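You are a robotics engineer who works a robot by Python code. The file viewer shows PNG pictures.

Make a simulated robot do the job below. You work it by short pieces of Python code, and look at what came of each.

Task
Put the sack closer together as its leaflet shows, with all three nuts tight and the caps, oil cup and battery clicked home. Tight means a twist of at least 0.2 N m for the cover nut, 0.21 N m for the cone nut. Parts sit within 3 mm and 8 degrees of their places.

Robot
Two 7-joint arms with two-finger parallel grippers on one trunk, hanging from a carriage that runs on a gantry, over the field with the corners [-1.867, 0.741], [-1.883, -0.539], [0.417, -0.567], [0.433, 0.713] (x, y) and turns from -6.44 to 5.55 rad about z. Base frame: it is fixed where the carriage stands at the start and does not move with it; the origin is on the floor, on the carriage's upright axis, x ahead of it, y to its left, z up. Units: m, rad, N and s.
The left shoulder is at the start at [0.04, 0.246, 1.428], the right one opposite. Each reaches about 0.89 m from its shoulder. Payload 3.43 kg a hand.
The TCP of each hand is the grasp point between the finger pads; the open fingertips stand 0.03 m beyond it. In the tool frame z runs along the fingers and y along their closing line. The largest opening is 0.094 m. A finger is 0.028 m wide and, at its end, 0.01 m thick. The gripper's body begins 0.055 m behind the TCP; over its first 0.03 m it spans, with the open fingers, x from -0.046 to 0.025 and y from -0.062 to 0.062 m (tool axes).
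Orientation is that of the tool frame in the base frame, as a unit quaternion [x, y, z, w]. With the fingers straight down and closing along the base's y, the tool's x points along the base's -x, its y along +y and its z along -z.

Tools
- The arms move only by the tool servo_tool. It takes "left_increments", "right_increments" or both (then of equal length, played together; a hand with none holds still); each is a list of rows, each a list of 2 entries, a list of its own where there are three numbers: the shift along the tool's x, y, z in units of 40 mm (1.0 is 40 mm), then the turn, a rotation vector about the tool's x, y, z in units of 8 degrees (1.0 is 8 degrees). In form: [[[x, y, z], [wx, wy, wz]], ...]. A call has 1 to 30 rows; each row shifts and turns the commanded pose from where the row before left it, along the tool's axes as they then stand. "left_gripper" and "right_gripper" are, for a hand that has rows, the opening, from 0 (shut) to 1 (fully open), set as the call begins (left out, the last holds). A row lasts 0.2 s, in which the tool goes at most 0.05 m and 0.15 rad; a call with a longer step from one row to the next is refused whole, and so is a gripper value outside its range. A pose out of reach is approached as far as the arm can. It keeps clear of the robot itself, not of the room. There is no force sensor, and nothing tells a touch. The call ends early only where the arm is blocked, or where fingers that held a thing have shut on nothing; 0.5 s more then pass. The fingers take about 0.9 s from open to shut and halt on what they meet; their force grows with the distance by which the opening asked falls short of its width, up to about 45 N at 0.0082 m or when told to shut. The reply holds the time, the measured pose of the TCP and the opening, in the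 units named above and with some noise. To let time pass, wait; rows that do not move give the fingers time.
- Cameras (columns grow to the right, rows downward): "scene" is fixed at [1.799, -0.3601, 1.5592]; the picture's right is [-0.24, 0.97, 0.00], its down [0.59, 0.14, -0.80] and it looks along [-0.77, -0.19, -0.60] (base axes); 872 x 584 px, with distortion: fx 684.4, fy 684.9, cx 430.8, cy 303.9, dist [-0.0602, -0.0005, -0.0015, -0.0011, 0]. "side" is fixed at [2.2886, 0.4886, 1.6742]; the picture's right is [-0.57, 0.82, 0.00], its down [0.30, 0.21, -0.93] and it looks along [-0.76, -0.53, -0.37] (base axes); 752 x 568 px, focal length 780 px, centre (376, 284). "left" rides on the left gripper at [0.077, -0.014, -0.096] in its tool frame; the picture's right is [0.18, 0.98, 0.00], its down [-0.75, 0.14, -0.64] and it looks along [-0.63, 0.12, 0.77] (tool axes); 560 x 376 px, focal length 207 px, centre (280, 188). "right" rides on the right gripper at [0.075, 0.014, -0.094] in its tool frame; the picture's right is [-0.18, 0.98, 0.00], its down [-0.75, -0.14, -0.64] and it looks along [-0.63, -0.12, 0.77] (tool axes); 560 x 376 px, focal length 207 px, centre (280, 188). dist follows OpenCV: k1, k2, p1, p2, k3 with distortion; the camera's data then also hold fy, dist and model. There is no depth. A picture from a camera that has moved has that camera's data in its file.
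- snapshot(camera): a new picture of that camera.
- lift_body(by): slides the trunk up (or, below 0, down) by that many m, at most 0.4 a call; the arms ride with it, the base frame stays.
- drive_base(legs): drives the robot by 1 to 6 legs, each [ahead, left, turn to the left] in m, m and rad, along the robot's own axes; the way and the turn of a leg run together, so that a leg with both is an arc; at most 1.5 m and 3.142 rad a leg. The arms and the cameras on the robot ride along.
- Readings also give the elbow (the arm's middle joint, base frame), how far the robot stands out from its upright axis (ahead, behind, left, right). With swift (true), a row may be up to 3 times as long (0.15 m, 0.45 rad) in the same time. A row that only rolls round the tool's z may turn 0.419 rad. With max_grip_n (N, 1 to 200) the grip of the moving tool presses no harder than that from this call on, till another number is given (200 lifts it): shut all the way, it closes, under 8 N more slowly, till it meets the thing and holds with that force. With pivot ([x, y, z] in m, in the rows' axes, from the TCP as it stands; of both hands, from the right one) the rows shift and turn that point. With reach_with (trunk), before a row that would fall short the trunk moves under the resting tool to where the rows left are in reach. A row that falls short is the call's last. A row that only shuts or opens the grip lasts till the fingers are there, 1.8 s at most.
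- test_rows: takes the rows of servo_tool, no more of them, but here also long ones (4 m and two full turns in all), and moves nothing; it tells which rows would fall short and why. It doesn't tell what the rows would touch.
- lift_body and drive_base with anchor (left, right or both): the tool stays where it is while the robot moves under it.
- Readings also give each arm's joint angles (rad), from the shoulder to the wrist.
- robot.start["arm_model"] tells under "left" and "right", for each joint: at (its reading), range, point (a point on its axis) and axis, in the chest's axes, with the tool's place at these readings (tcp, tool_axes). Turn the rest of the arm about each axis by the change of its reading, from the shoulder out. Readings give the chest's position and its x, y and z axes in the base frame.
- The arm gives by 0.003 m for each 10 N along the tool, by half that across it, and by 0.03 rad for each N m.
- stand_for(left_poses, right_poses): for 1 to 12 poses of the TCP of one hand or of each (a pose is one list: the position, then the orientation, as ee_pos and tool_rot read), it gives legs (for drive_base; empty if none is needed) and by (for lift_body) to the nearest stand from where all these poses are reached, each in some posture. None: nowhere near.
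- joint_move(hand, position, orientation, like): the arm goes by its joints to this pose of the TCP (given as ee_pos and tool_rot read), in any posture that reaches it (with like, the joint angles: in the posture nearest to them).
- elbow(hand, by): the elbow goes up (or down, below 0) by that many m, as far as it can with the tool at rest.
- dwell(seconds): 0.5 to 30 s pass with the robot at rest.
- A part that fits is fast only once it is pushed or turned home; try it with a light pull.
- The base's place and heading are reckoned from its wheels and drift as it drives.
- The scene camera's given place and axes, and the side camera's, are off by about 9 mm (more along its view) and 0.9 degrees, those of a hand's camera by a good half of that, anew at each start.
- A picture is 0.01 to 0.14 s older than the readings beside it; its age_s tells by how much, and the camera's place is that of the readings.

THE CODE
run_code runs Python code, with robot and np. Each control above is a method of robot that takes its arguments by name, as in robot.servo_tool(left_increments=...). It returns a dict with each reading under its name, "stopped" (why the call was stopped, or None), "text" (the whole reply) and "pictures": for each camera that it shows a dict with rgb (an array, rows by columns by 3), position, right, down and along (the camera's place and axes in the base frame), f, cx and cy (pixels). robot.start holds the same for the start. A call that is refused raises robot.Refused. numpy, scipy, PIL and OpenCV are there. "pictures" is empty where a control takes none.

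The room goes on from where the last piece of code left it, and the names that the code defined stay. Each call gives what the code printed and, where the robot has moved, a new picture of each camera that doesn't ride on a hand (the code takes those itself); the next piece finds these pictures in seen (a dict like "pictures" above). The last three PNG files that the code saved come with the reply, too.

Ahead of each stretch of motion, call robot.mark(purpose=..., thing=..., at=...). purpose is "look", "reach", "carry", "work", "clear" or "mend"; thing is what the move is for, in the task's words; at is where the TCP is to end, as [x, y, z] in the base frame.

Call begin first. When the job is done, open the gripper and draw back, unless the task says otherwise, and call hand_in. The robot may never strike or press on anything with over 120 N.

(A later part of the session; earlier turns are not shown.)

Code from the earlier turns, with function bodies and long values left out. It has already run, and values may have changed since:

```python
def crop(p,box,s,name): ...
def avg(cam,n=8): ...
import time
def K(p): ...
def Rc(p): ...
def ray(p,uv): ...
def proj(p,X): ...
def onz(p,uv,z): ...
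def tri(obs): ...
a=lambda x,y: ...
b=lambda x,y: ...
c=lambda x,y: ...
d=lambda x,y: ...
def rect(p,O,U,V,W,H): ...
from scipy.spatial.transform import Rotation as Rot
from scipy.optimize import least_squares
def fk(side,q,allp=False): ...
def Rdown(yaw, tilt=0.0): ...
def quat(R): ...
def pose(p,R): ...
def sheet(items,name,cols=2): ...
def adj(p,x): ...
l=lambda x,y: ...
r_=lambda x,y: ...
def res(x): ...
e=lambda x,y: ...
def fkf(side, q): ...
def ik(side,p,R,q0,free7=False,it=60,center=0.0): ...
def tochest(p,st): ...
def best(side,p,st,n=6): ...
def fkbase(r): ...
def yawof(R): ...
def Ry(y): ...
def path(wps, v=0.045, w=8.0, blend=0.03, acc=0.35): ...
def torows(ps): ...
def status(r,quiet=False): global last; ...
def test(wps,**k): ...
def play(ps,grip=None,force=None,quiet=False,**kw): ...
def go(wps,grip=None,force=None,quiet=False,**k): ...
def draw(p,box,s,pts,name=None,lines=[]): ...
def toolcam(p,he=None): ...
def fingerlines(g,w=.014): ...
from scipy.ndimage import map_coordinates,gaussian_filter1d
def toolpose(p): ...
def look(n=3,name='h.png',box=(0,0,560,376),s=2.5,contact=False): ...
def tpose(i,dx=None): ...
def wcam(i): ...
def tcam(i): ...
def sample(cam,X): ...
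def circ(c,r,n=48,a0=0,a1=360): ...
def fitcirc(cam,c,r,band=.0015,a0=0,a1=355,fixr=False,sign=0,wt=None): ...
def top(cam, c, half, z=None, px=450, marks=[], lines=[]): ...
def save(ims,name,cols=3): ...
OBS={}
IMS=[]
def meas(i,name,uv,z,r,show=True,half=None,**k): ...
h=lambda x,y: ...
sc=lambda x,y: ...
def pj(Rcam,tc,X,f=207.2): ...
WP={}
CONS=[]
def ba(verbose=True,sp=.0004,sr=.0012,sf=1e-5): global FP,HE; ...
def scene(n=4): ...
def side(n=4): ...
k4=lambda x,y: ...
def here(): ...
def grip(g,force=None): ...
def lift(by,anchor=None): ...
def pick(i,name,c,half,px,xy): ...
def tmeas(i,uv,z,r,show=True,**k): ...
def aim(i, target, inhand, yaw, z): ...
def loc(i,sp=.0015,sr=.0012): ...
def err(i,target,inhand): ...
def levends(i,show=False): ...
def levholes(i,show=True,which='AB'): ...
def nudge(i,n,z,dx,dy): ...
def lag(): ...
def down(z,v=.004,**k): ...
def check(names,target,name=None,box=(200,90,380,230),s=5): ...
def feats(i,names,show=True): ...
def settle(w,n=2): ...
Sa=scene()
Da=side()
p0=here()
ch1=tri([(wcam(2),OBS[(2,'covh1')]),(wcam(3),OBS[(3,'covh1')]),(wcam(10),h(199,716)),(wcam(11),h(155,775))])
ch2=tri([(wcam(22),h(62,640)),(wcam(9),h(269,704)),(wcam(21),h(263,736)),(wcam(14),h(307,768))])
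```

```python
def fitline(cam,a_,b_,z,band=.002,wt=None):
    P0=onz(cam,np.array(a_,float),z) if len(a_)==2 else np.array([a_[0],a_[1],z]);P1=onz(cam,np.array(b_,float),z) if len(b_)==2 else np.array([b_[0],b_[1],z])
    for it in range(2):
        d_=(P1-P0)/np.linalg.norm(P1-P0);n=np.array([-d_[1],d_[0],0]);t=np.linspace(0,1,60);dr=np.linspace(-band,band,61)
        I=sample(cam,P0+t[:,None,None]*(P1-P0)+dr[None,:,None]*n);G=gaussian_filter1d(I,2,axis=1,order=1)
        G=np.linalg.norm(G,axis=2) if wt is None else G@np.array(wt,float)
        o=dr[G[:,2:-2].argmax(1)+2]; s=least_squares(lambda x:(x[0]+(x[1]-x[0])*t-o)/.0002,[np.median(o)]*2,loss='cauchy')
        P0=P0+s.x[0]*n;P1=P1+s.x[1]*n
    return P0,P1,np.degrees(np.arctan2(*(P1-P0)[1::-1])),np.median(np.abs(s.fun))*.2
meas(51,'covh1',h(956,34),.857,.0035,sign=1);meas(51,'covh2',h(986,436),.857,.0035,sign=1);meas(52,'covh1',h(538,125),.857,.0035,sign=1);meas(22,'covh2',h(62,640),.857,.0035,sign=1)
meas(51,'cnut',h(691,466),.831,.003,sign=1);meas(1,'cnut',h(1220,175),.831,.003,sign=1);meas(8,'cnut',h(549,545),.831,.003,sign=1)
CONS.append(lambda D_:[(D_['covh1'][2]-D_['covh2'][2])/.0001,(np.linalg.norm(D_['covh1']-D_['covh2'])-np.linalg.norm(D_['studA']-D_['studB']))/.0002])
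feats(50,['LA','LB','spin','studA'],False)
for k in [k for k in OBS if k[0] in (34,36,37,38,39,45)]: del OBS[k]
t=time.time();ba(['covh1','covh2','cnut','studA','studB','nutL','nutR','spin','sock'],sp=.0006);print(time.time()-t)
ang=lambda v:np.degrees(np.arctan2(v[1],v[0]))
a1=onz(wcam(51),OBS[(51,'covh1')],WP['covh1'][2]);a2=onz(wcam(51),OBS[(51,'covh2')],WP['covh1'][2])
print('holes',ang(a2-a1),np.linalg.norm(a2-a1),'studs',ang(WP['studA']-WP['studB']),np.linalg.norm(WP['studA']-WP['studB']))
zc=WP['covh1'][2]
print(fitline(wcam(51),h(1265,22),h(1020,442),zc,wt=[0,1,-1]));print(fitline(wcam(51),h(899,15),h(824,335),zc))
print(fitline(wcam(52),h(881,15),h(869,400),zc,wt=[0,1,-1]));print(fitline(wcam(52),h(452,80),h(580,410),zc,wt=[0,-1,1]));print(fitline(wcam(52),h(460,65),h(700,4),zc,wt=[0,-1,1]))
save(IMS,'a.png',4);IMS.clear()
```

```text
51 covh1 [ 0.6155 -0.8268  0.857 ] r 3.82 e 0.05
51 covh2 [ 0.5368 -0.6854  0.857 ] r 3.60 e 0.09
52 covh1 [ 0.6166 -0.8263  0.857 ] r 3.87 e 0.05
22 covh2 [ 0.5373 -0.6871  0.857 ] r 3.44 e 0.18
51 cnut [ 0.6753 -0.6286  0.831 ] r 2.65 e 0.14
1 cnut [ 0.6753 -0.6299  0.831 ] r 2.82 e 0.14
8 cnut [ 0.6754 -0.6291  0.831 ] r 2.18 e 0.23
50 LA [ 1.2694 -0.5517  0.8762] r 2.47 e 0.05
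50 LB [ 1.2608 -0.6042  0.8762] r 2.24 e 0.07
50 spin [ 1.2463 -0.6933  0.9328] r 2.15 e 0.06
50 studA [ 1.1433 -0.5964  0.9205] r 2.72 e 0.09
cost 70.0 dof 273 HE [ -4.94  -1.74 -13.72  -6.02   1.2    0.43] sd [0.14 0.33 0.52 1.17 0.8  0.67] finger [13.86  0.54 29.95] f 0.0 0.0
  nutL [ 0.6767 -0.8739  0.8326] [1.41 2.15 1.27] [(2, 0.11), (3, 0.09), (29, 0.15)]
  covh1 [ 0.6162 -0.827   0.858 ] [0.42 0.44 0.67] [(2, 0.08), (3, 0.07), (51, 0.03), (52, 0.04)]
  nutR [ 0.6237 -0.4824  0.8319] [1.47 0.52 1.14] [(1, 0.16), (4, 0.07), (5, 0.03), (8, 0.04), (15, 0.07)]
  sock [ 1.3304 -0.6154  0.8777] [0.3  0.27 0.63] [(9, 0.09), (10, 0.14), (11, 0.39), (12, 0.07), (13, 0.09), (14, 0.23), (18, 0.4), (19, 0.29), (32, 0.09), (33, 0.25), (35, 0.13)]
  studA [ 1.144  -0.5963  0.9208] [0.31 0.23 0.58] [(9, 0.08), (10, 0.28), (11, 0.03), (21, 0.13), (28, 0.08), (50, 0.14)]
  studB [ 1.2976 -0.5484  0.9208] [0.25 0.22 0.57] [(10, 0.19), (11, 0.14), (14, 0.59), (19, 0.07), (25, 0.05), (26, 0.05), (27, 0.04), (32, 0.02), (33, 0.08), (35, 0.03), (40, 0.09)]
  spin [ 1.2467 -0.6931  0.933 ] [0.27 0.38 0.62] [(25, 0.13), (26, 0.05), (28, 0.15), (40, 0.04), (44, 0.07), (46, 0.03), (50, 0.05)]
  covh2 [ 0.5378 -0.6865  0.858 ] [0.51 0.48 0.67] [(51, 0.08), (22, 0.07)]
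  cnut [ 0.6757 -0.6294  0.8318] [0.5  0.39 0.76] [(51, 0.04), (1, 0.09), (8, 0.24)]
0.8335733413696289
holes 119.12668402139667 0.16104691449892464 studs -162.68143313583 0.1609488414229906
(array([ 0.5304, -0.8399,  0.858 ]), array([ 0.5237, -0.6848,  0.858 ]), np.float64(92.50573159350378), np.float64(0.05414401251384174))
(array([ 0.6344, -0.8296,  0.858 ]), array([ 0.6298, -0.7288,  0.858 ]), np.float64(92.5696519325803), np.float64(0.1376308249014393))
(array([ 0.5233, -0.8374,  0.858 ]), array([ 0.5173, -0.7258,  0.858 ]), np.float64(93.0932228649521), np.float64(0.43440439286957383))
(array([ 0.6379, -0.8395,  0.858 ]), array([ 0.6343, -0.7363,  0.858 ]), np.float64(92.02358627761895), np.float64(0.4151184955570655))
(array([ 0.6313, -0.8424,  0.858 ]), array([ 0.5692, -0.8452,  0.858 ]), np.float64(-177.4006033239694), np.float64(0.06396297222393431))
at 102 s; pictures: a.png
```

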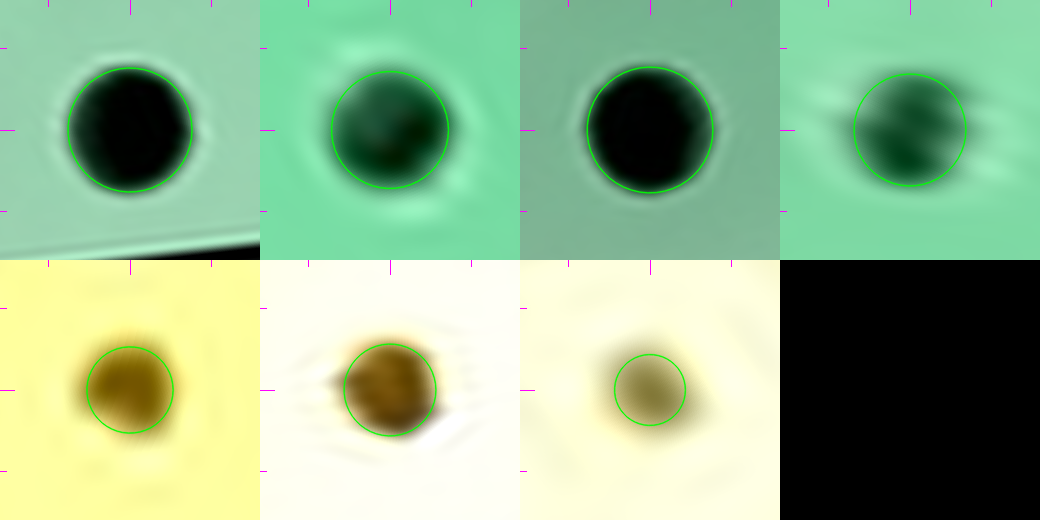

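```python
cc=(WP['covh1']+WP['covh2'])/2
w=aim(52,cc,np.array([0,0,.031]),92.55,.8888);print(w)
go([w],v=.02)
look(name=None)
zt=tpose(53)[0][2]-.858
A_=tmeas(53,[.072,-.036,0],zt,.0038,sign=1,band=.003,show=False)
assert np.linalg.norm(A_[:2]-[.072,-.036])<.003
grip(0,force=45)
look(name='a.png')
def coverpose(i,z):
    A=tmeas(i,[.072,-.036,0],z,.0038,sign=1,band=.003,show=False); cam=tcam(i); o=A-[.072,-.036,z]
    ls=[fitline(cam,o+[.08,.0535,0],o+[-.01,.0535,0],z),fitline(cam,o+[.08,-.0535,0],o+[-.01,-.0535,0],z),fitline(cam,o+[.088,-.05,0],o+[.088,.02,0],z)]
    print([(round(l_[2],2),round(l_[3],2)) for l_ in ls],'width',(ls[0][0]-ls[1][0])[1],(ls[0][1]-ls[1][1])[1])
    a_=np.mean([(ls[0][2]%360)-180,(ls[1][2]%360)-180,ls[2][2]-90])
    B=A+Rot.from_euler('z',a_,degrees=True).apply([-.144,.072,0]); return A,B,a_
print(coverpose(54,zt))
```

```text
[np.float64(0.5775218849593078), np.float64(-0.7593656809347222), 0.8888, np.float64(92.88818350287288)]
t 103.4 cmd [ 0.5775 -0.7594  0.8888] 92.9 meas-cmd mm [0.2 2.8 1.8] fk [0.5 1.7 0.5] rot deg [-0.17  0.16 -0.13] grip 0.04 
   q [-0.463, 0.799, -1.754, 1.834, 0.981, -0.841, 0.634] chest z 1.4874 stopped None
   !! ["right joints allow a turn about the tool's z of: [2.793, -4.014]"]
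pic 53
53 in hand [ 70.47 -35.93  31.93] r 3.86 e 0.06
t 104.2 cmd [ 0.5775 -0.7594  0.8888] 92.9 meas-cmd mm [0.6 2.8 2.4] fk [0.3 1.9 1.1] rot deg [-0.16 -0.   -0.13] grip 0.0175 
   q [-0.464, 0.799, -1.754, 1.836, 0.984, -0.841, 0.632] chest z 1.4874 stopped None
   !! ["right joints allow a turn about the tool's z of: [2.793, -4.014]"]
pic 54
54 in hand [ 70.88 -36.29  31.93] r 3.86 e 0.07
[(np.float64(179.98), np.float64(0.08)), (np.float64(179.97), np.float64(0.07)), (np.float64(89.92), np.float64(0.01))] width 0.10836976831029041 0.10835897387125326
(array([ 0.0709, -0.0363,  0.0319]), array([-0.0731,  0.0358,  0.0319]), np.float64(-0.04315729437965388))
at 104 s; pictures: scene, side, a.png
```

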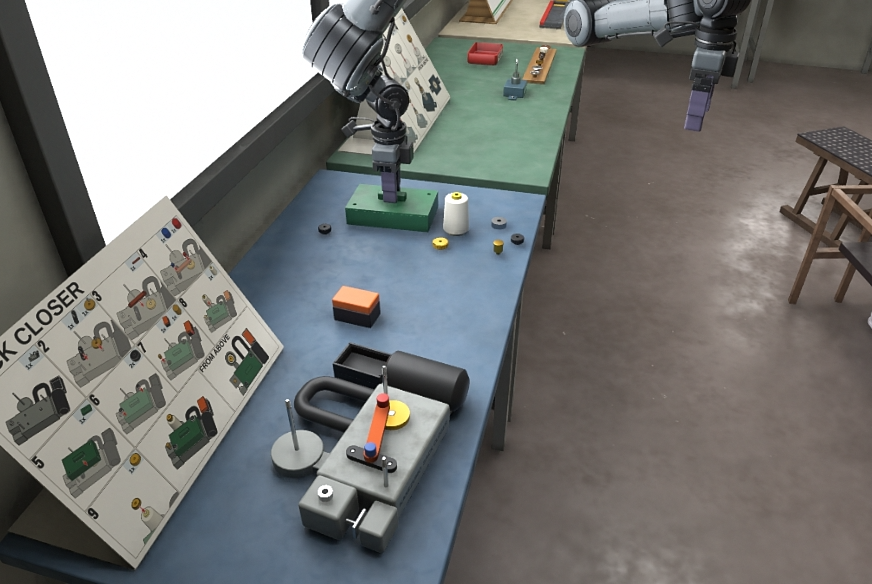

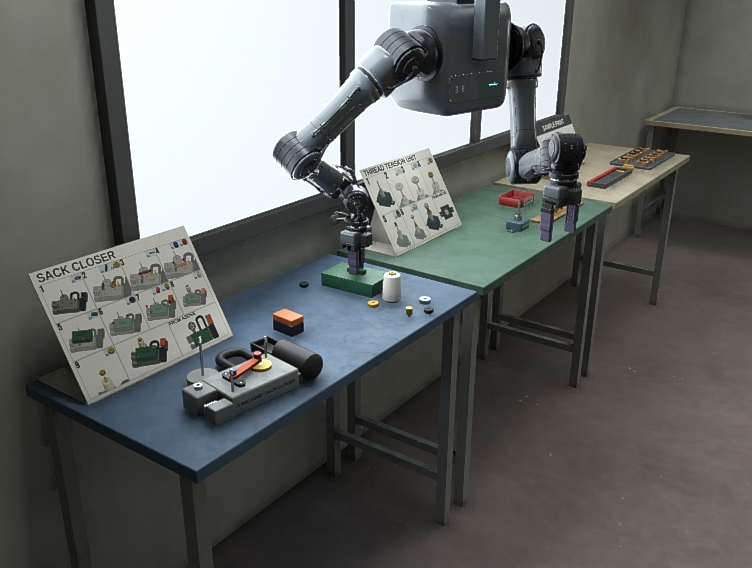

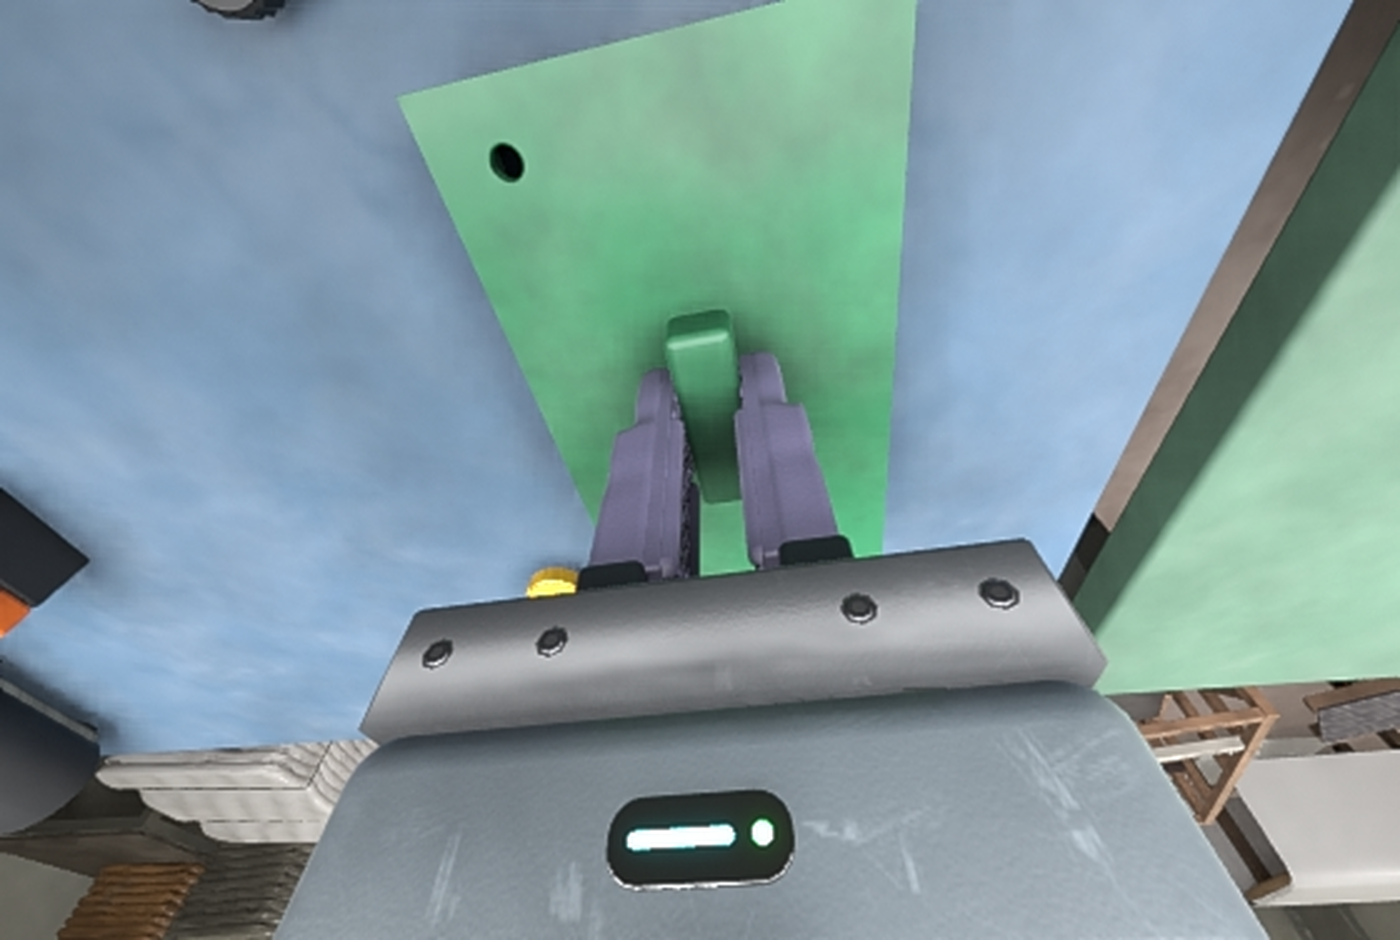

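```python
A_,B_,a_=coverpose(54,zt);IH=(A_+B_)/2;tg=(WP['studA']+WP['studB'])/2
xy=tg[:2]-(Ry(170.75)@IH)[:2]-[.0005,.0003]
robot.mark(purpose='carry',thing='cover',at=[float(xy[0]),float(xy[1]),.94])
p0=here()
wp=[[p0[0],p0[1],.945,p0[3]],[.72,-.752,.975,100],[.98,-.655,1.02,142],[*xy,1.02,170.9],[*xy,.998,170.9]]
test(wp+[[*xy,.935,170.9]])
go(wp,blend=.035,v=.04)
look(name='a.png')
print(coverpose(55,zt))
```

```text
54 in hand [ 70.88 -36.29  31.93] r 3.86 e 0.07
[(np.float64(179.98), np.float64(0.08)), (np.float64(179.97), np.float64(0.07)), (np.float64(89.92), np.float64(0.01))] width 0.10836976831029041 0.10835897387125326
every row is in reach
t 108.9 cmd [ 1.2213 -0.573   0.998 ] 170.9 meas-cmd mm [0.2 0.4 0.5] fk [-0.4  1.   0.1] rot deg [ 0.2  -0.36 -0.3 ] grip 0.0174 
   q [-0.218, 1.588, -0.92, 1.058, -0.483, 0.475, -0.265] chest z 1.4874 stopped None
   !! ["right joints allow a turn about the tool's z of: [3.316, -2.618]"]
pic 55
55 in hand [ 70.85 -36.11  31.93] r 4.10 e 0.06
[(np.float64(179.8), np.float64(0.07)), (np.float64(179.94), np.float64(0.07)), (np.float64(89.72), np.float64(0.07))] width 0.10813263028572975 0.1083546038029185
(array([ 0.0709, -0.0361,  0.0319]), array([-0.0729,  0.0363,  0.0319]), np.float64(-0.17841650692516944))
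at 109 s; pictures: scene, side, a.png
```

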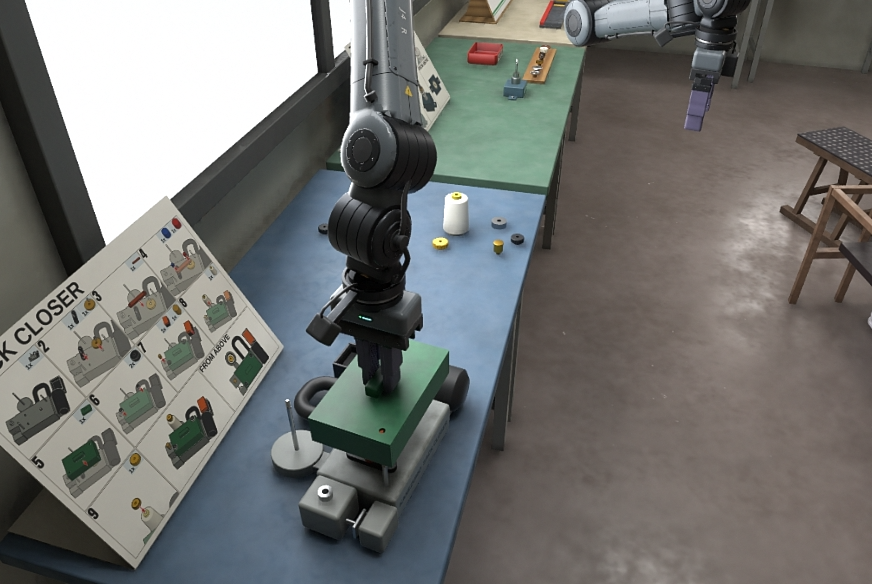

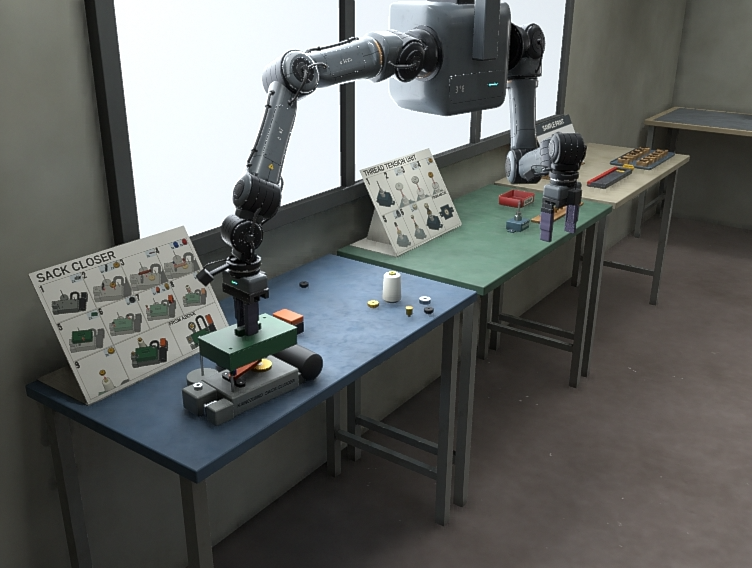

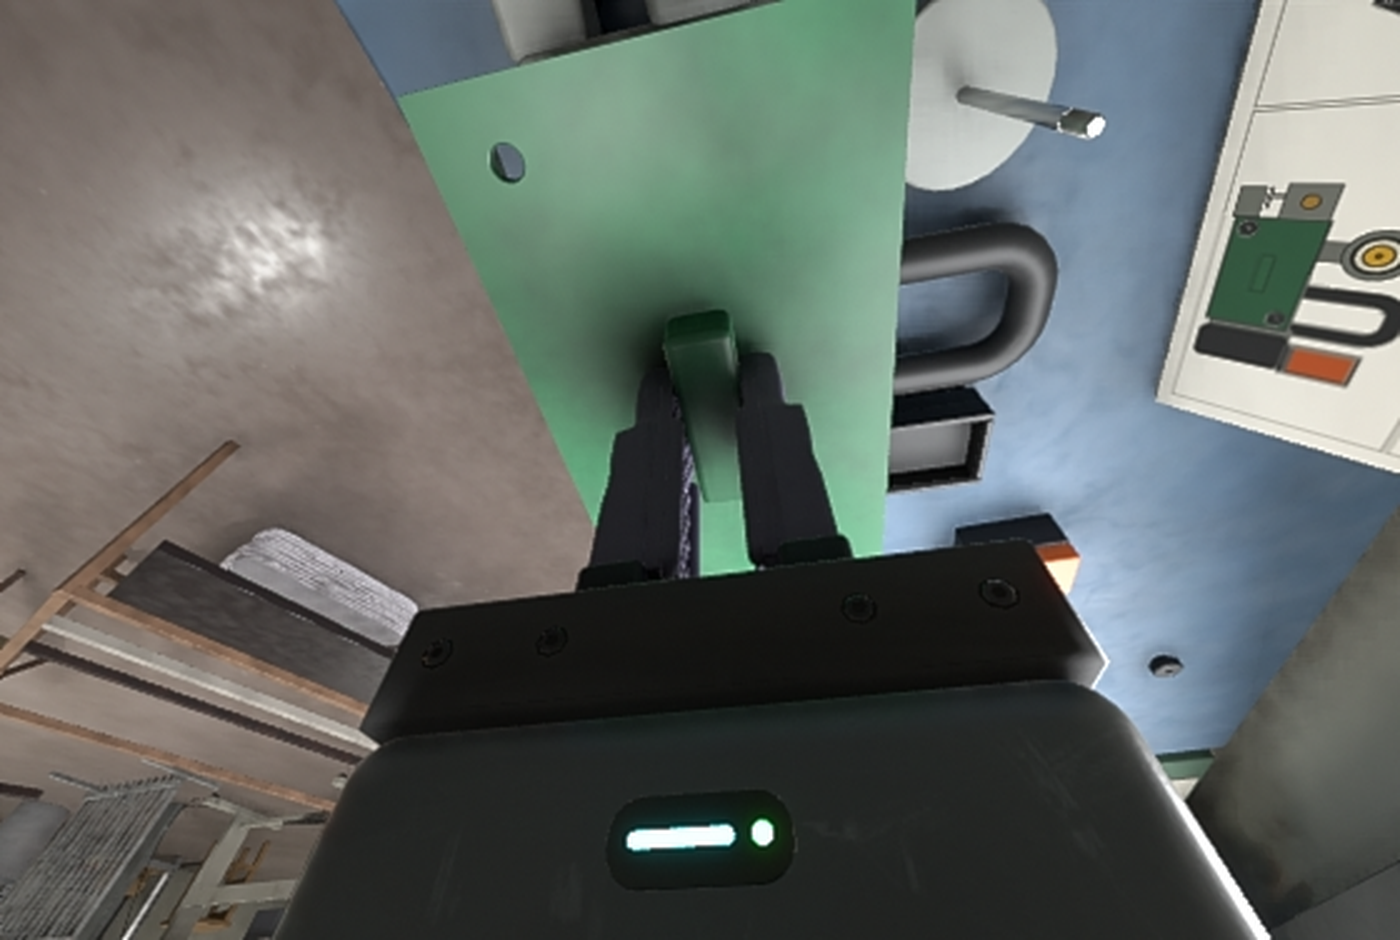

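```python
def covloc(i):
    for k in range(2):
        meas(i,'plate',WP['plate'],WP['plate'][2],.0355,band=.002,sign=-1,a0=170,a1=320,fixr=True,show=k==1);feats(i,['spin'],k==1)
        meas(i,'nutL',WP['nutL'],WP['nutL'][2],.004,band=.003,sign=1,show=k==1);loc(i)
    err(i,WP['studB'],A_);err(i,WP['studA'],B_)
covloc(55)
w=aim(55,tg,IH,170.7,.9605);go([w],v=.015);settle(w,1)
look(name='a.png');covloc(56)
IMS.append(top(wcam(56),WP['studB'],.008,px=260,marks=[(WP['studB'],.002)]))
save(IMS,'b.png',4);IMS.clear()
```

```text
55 plate [ 1.2484 -0.6928  0.8376] r 35.50 e 0.12
55 spin [ 1.2483 -0.6929  0.933 ] r 2.24 e 0.09
55 nutL [ 0.6819 -0.8739  0.8326] r 3.01 e 0.33
loc 55 [-1.26  0.    0.24 -0.32  0.85 -1.67] [('plate', 0.06), ('spin', 0.02), ('nutL', 0.28)]
55 plate [ 1.2467 -0.6931  0.8376] r 35.50 e 0.12
55 spin [ 1.2467 -0.6931  0.933 ] r 2.25 e 0.09
55 nutL [ 0.6792 -0.8732  0.8326] r 2.83 e 0.33
loc 55 [-1.25  0.06  0.34 -0.41  1.18 -1.21] [('plate', 0.03), ('spin', 0.01), ('nutL', 0.36)]
in-hand point at [ 1.296  -0.5482  0.967 ] off target mm [-1.6   0.19] yaw 170.6
in-hand point at [ 1.1422 -0.5958  0.9661] off target mm [-1.74  0.48] yaw 170.6
t 110.3 cmd [ 1.223  -0.5734  0.9605] 171.0 meas-cmd mm [-0.5  1.5  0.2] fk [0.7 0.9 0. ] rot deg [ 0.13  0.22 -0.41] grip 0.0174 
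   q [-0.068, 1.41, -0.892, 0.833, -0.675, 0.443, -0.49] chest z 1.4874 stopped None
   !! ["right joints allow a turn about the tool's z of: [6.283, -2.618]"]
t 110.6 cmd [ 1.223  -0.5734  0.9605] 171.0 meas-cmd mm [-0.7  1.5  0.1] fk [ 0.3  1.1 -0.2] rot deg [ 0.13  0.22 -0.41] grip 0.0174 
   q [-0.068, 1.41, -0.892, 0.834, -0.675, 0.443, -0.489] chest z 1.4873 stopped None
   !! ["right joints allow a turn about the tool's z of: [6.283, -2.618]"]
pic 56
56 plate [ 1.2467 -0.6926  0.8376] r 35.50 e 0.10
56 spin [ 1.2468 -0.6923  0.933 ] r 2.22 e 0.14
56 nutL [ 0.6811 -0.8728  0.8326] r 2.99 e 0.21
loc 56 [ 0.3  -0.27  0.52 -0.31  0.72 -1.11] [('plate', 0.06), ('spin', 0.05), ('nutL', 0.29)]
56 plate [ 1.2466 -0.6932  0.8376] r 35.50 e 0.11
56 spin [ 1.2467 -0.693   0.933 ] r 2.23 e 0.14
56 nutL [ 0.6782 -0.8737  0.8326] r 2.75 e 0.31
loc 56 [ 0.36 -0.17  0.65 -0.22  0.63 -0.99] [('plate', 0.1), ('spin', 0.07), ('nutL', 0.26)]
in-hand point at [ 1.299  -0.5485  0.929 ] off target mm [ 1.4  -0.19] yaw 170.55
in-hand point at [ 1.1452 -0.5961  0.9294] off target mm [1.23 0.22] yaw 170.55
at 111 s; pictures: scene, side, a.png, b.png
```

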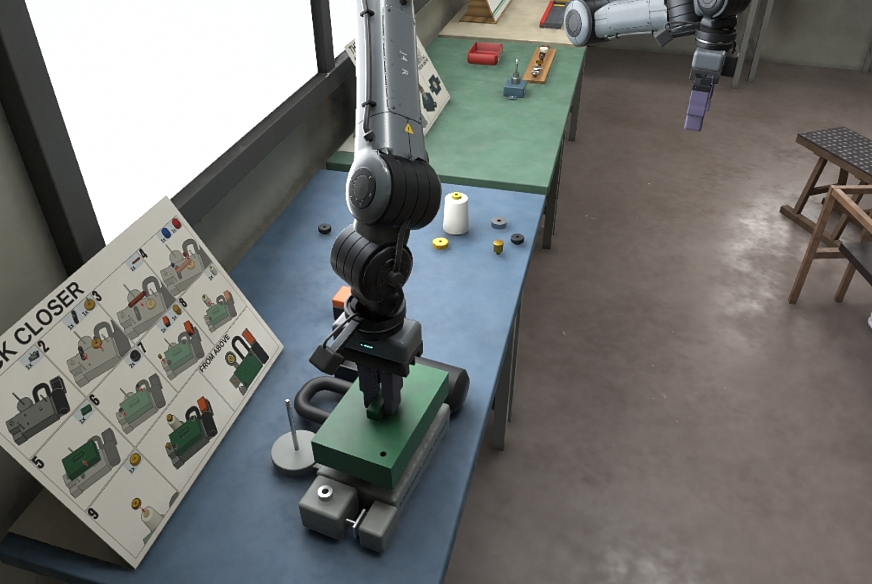

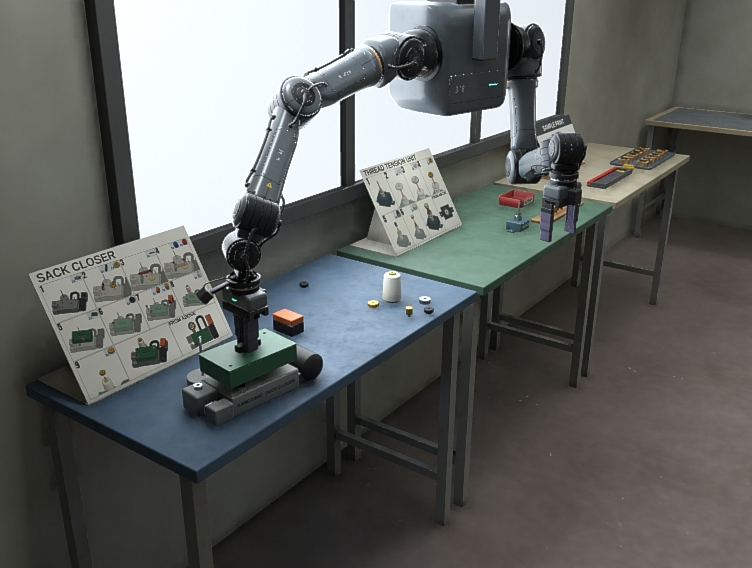

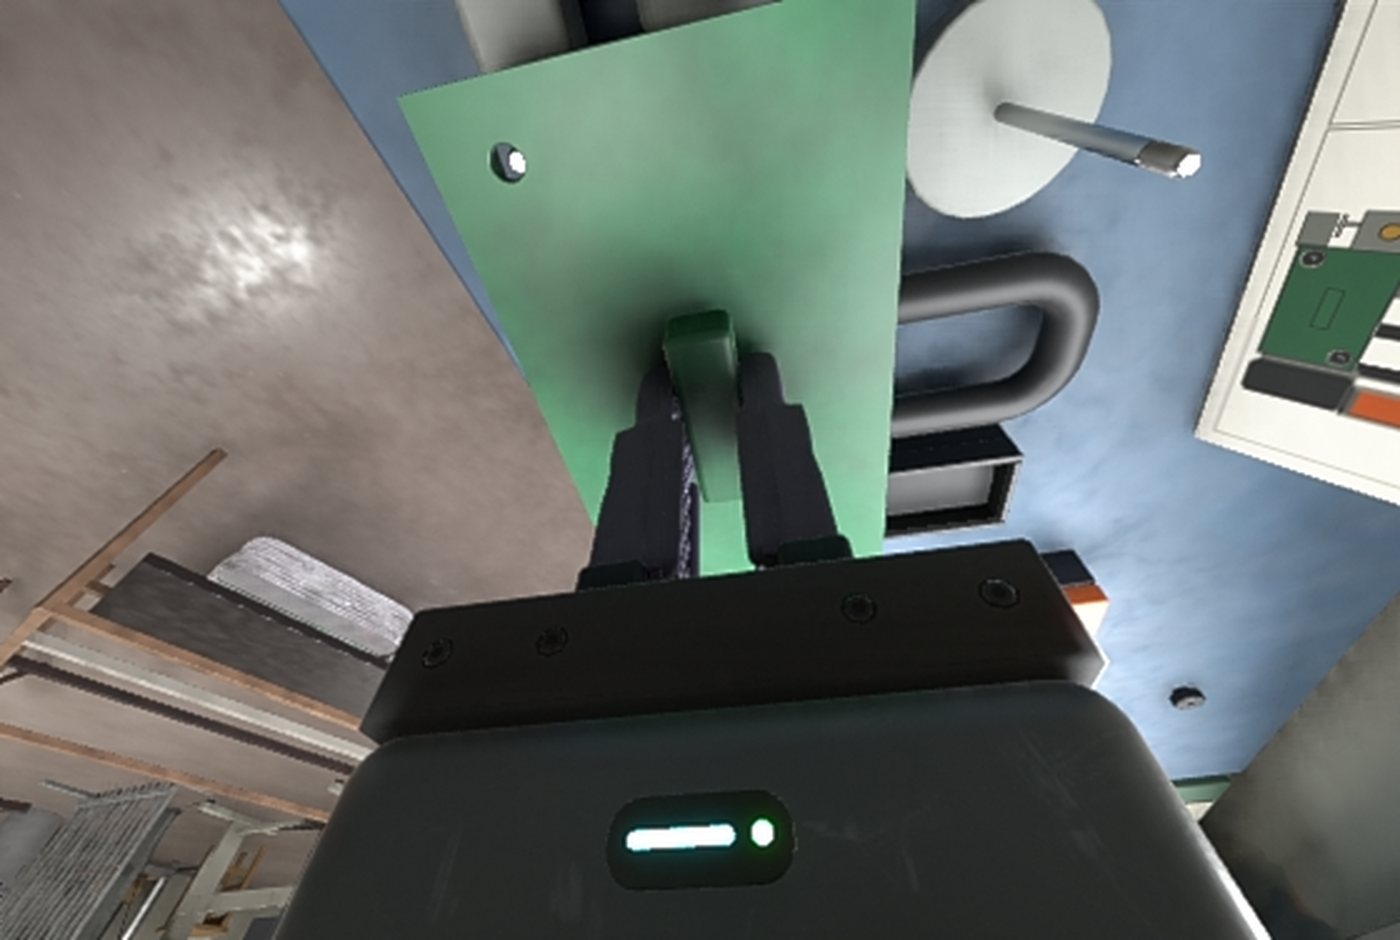

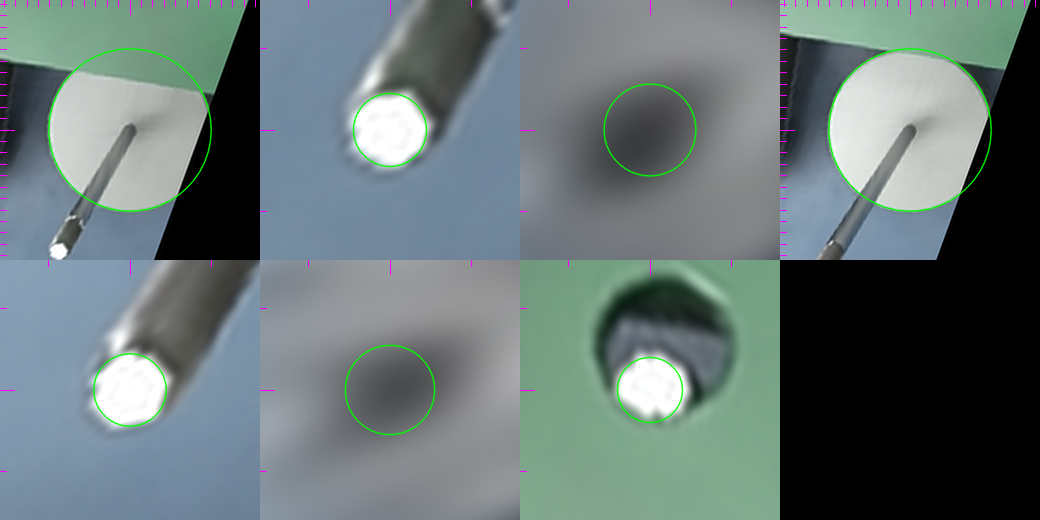

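```python
for i in (55,56): del OBS[(i,'nutL')]
w=aim(56,tg,IH,170.65,.950);w[0]+=.0001
go([[w[0],w[1],.9585,w[3]],w],v=.0035,blend=.001)
if lag()<.0018: down(.937,v=.007)
look(name='a.png',contact=True);covloc(57);IMS.clear();del OBS[(57,'nutL')]
save([draw(scene(),(295,360,465,510),4,[]),draw(side(),(180,325,310,425),5,[])],'b.png')
```

```text
t 111.8 cmd [ 1.2218 -0.5734  0.95  ] 171.1 meas-cmd mm [0.7 0.8 1.5] fk [0.7 1.4 0.2] rot deg [ 0.01  0.11 -0.05] grip 0.0174 
   q [-0.026, 1.372, -0.911, 0.784, -0.693, 0.438, -0.532] chest z 1.4873 stopped None
   !! ["right joints allow a turn about the tool's z of: [6.283, -2.793]"]
t 112.9 cmd [ 1.2218 -0.5734  0.937 ] 171.1 meas-cmd mm [1.1 1.6 4.2] fk [0.9 1.5 2.3] rot deg [ 0.12  0.11 -0.16] grip 0.0175 
   q [0.04, 1.321, -0.948, 0.703, -0.721, 0.44, -0.579] chest z 1.4876 stopped None
   !! ["right joints allow a turn about the tool's z of: [4.538, -2.793]"]
pic 57
57 plate [ 1.2468 -0.6927  0.8376] r 35.50 e 0.10
57 spin [ 1.2468 -0.6926  0.933 ] r 2.20 e 0.11
57 nutL [ 0.6794 -0.873   0.8326] r 3.70 e 0.44
loc 57 [ 0.12 -0.21  0.25 -0.33  0.47 -0.45] [('plate', 0.04), ('spin', 0.02), ('nutL', 0.14)]
57 plate [ 1.2467 -0.6931  0.8376] r 35.50 e 0.10
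57 spin [ 1.2467 -0.6931  0.933 ] r 2.20 e 0.10
57 nutL [ 0.6778 -0.8738  0.8326] r 3.70 e 0.43
loc 57 [ 0.18 -0.14  0.34 -0.3   0.46 -0.57] [('plate', 0.05), ('spin', 0.03), ('nutL', 0.16)]
in-hand point at [ 1.2986 -0.5474  0.9084] off target mm [1.01 0.94] yaw 170.84
in-hand point at [ 1.145  -0.5957  0.9089] off target mm [1.08 0.57] yaw 170.84
at 113 s; pictures: scene, side, a.png, b.png
```

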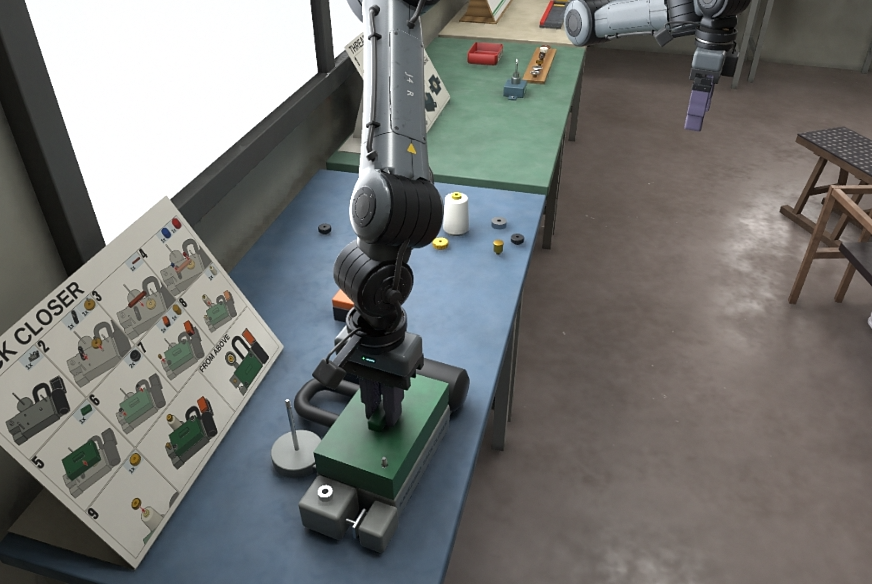

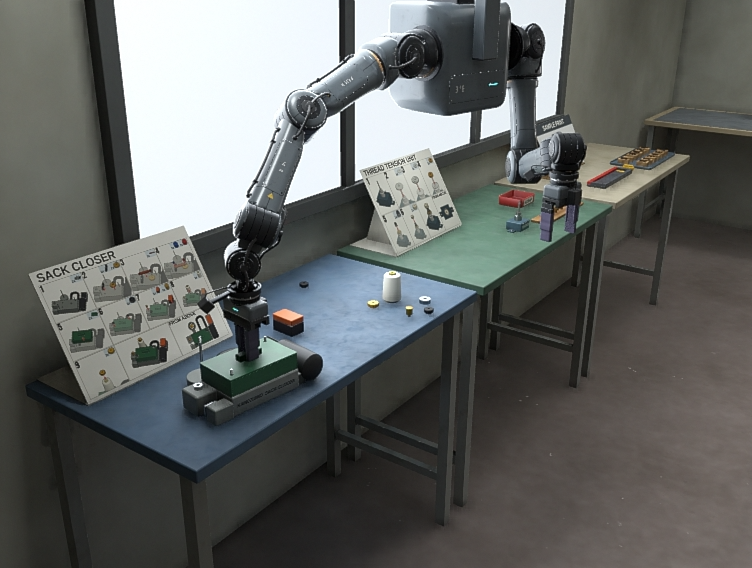

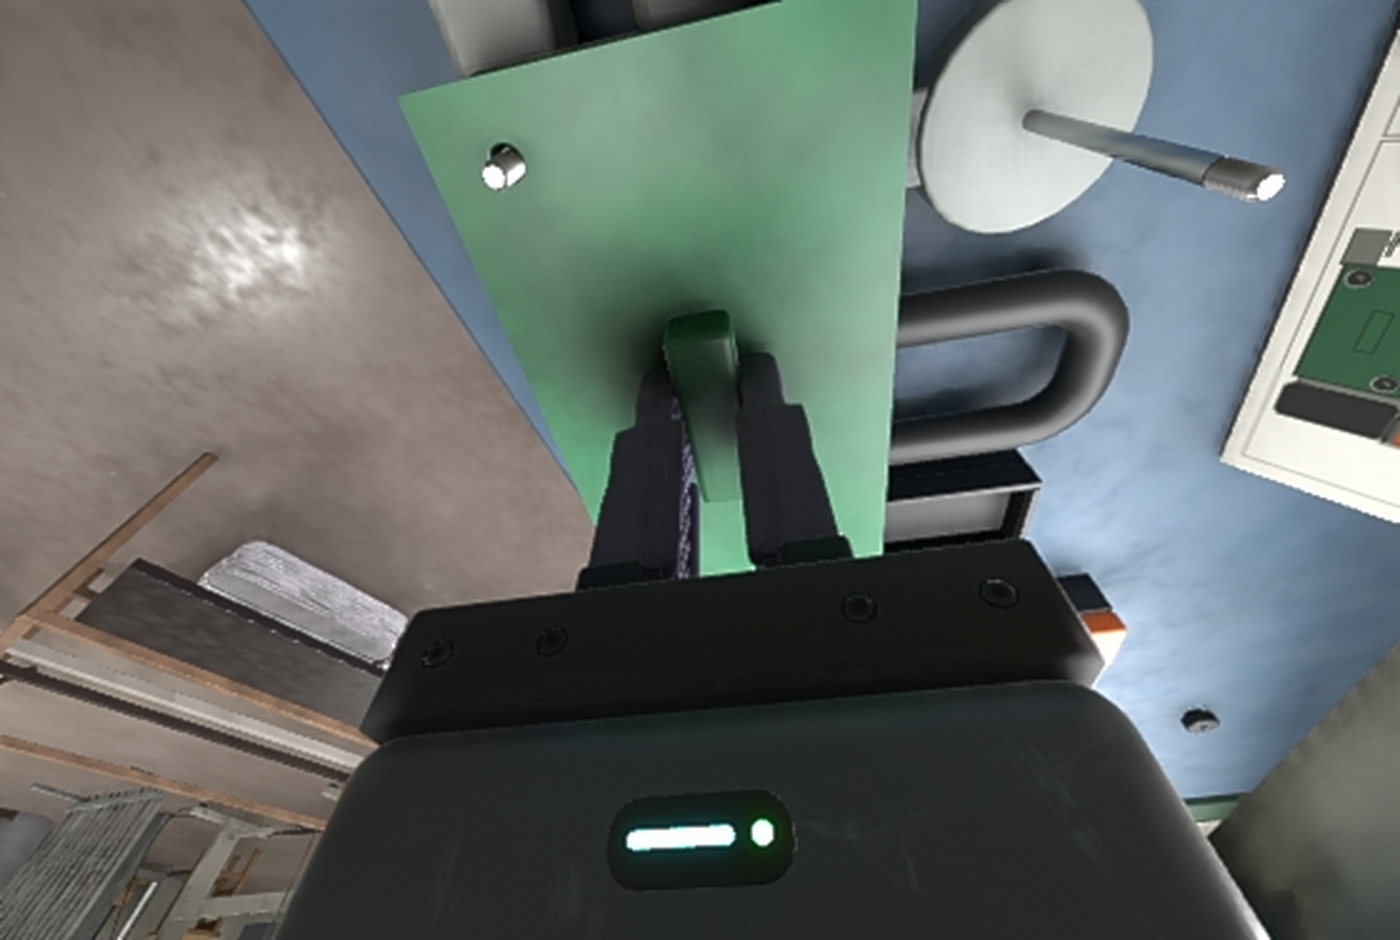

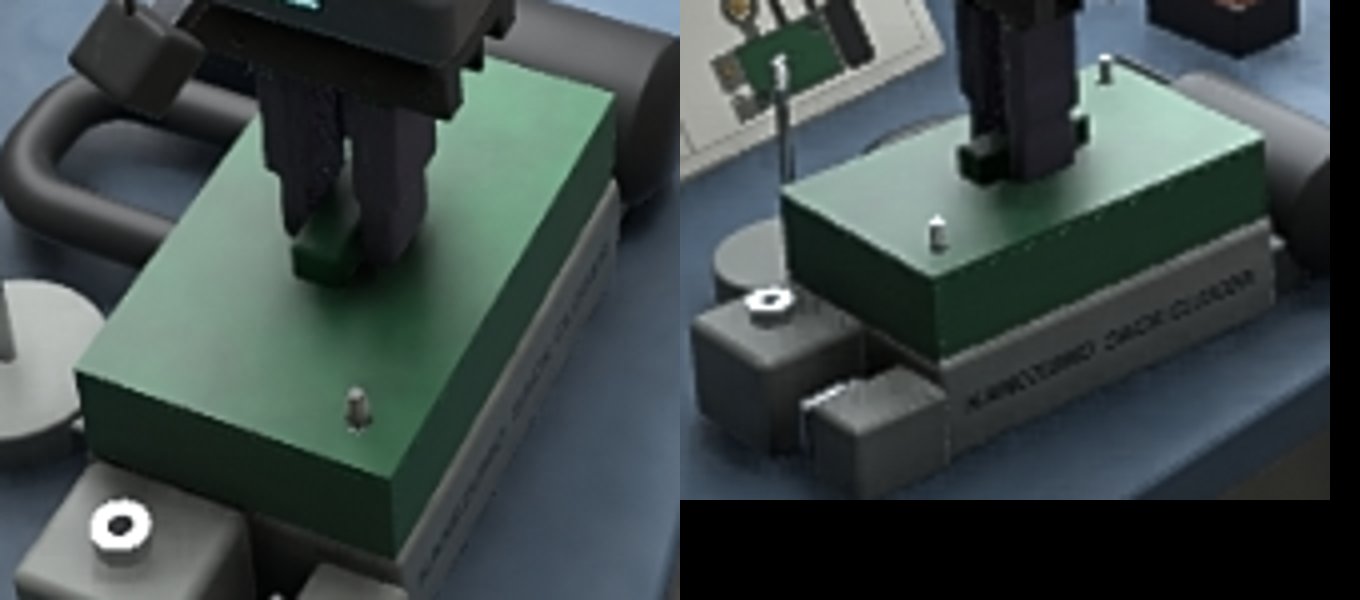

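```python
robot.mark(purpose='clear',thing='cover',at=[1.17,-.60,.985])
p0=here()
play(np.array([[p0[0]-.0005,p0[1]-.0005,.9393,p0[3]]]*4),grip=.46)
go([[p0[0],p0[1],.982,p0[3]],[1.15,-.61,.988,182]],blend=.02)
look(name='a.png')
robot.mark(purpose='reach',thing='cover nut',at=[.6767,-.874,.852])
wp=[[.80,-.80,.96,220],[.6767,-.8755,.92,230],[.6767,-.8755,.878,230]]
test(wp);go(wp)
look(name='b.png')
```

```text
t 114.3 cmd [ 1.2213 -0.5739  0.9393] 171.1 meas-cmd mm [ 1.1 -0.   0.7] fk [ 1.   0.3 -0.3] rot deg [ 0.01  0.11 -0.16] grip 0.0434 
   q [0.023, 1.326, -0.939, 0.717, -0.712, 0.436, -0.569] chest z 1.4874 stopped None
   !! ["right joints allow a turn about the tool's z of: [4.538, -2.793]"]
t 115.9 cmd [ 1.15  -0.61   0.988] 182.0 meas-cmd mm [-1.3  0.3 -0.6] fk [ 0.5 -0.1 -0.7] rot deg [-0.11 -0.   -0.05] grip 0.0434 
   q [-0.443, 1.742, -1.058, 1.398, -0.07, 0.325, -0.173] chest z 1.4874 stopped None
   !! ["right joints allow a turn about the tool's z of: [3.316, -2.967]"]
pic 58
every row is in reach
t 120.0 cmd [ 0.6767 -0.8755  0.878 ] 230.0 meas-cmd mm [0.2 1.6 0.7] fk [0.1 2.1 0.5] rot deg [ 0.21  0.1  -0.46] grip 0.0434 
   q [-0.757, 0.927, -1.539, 1.59, 0.845, -0.461, -1.56] chest z 1.4873 stopped None
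   !! ["right joints allow a turn about the tool's z of: [4.712, -1.571]"]
pic 59
at 120 s; pictures: scene, side, a.png, b.png
```

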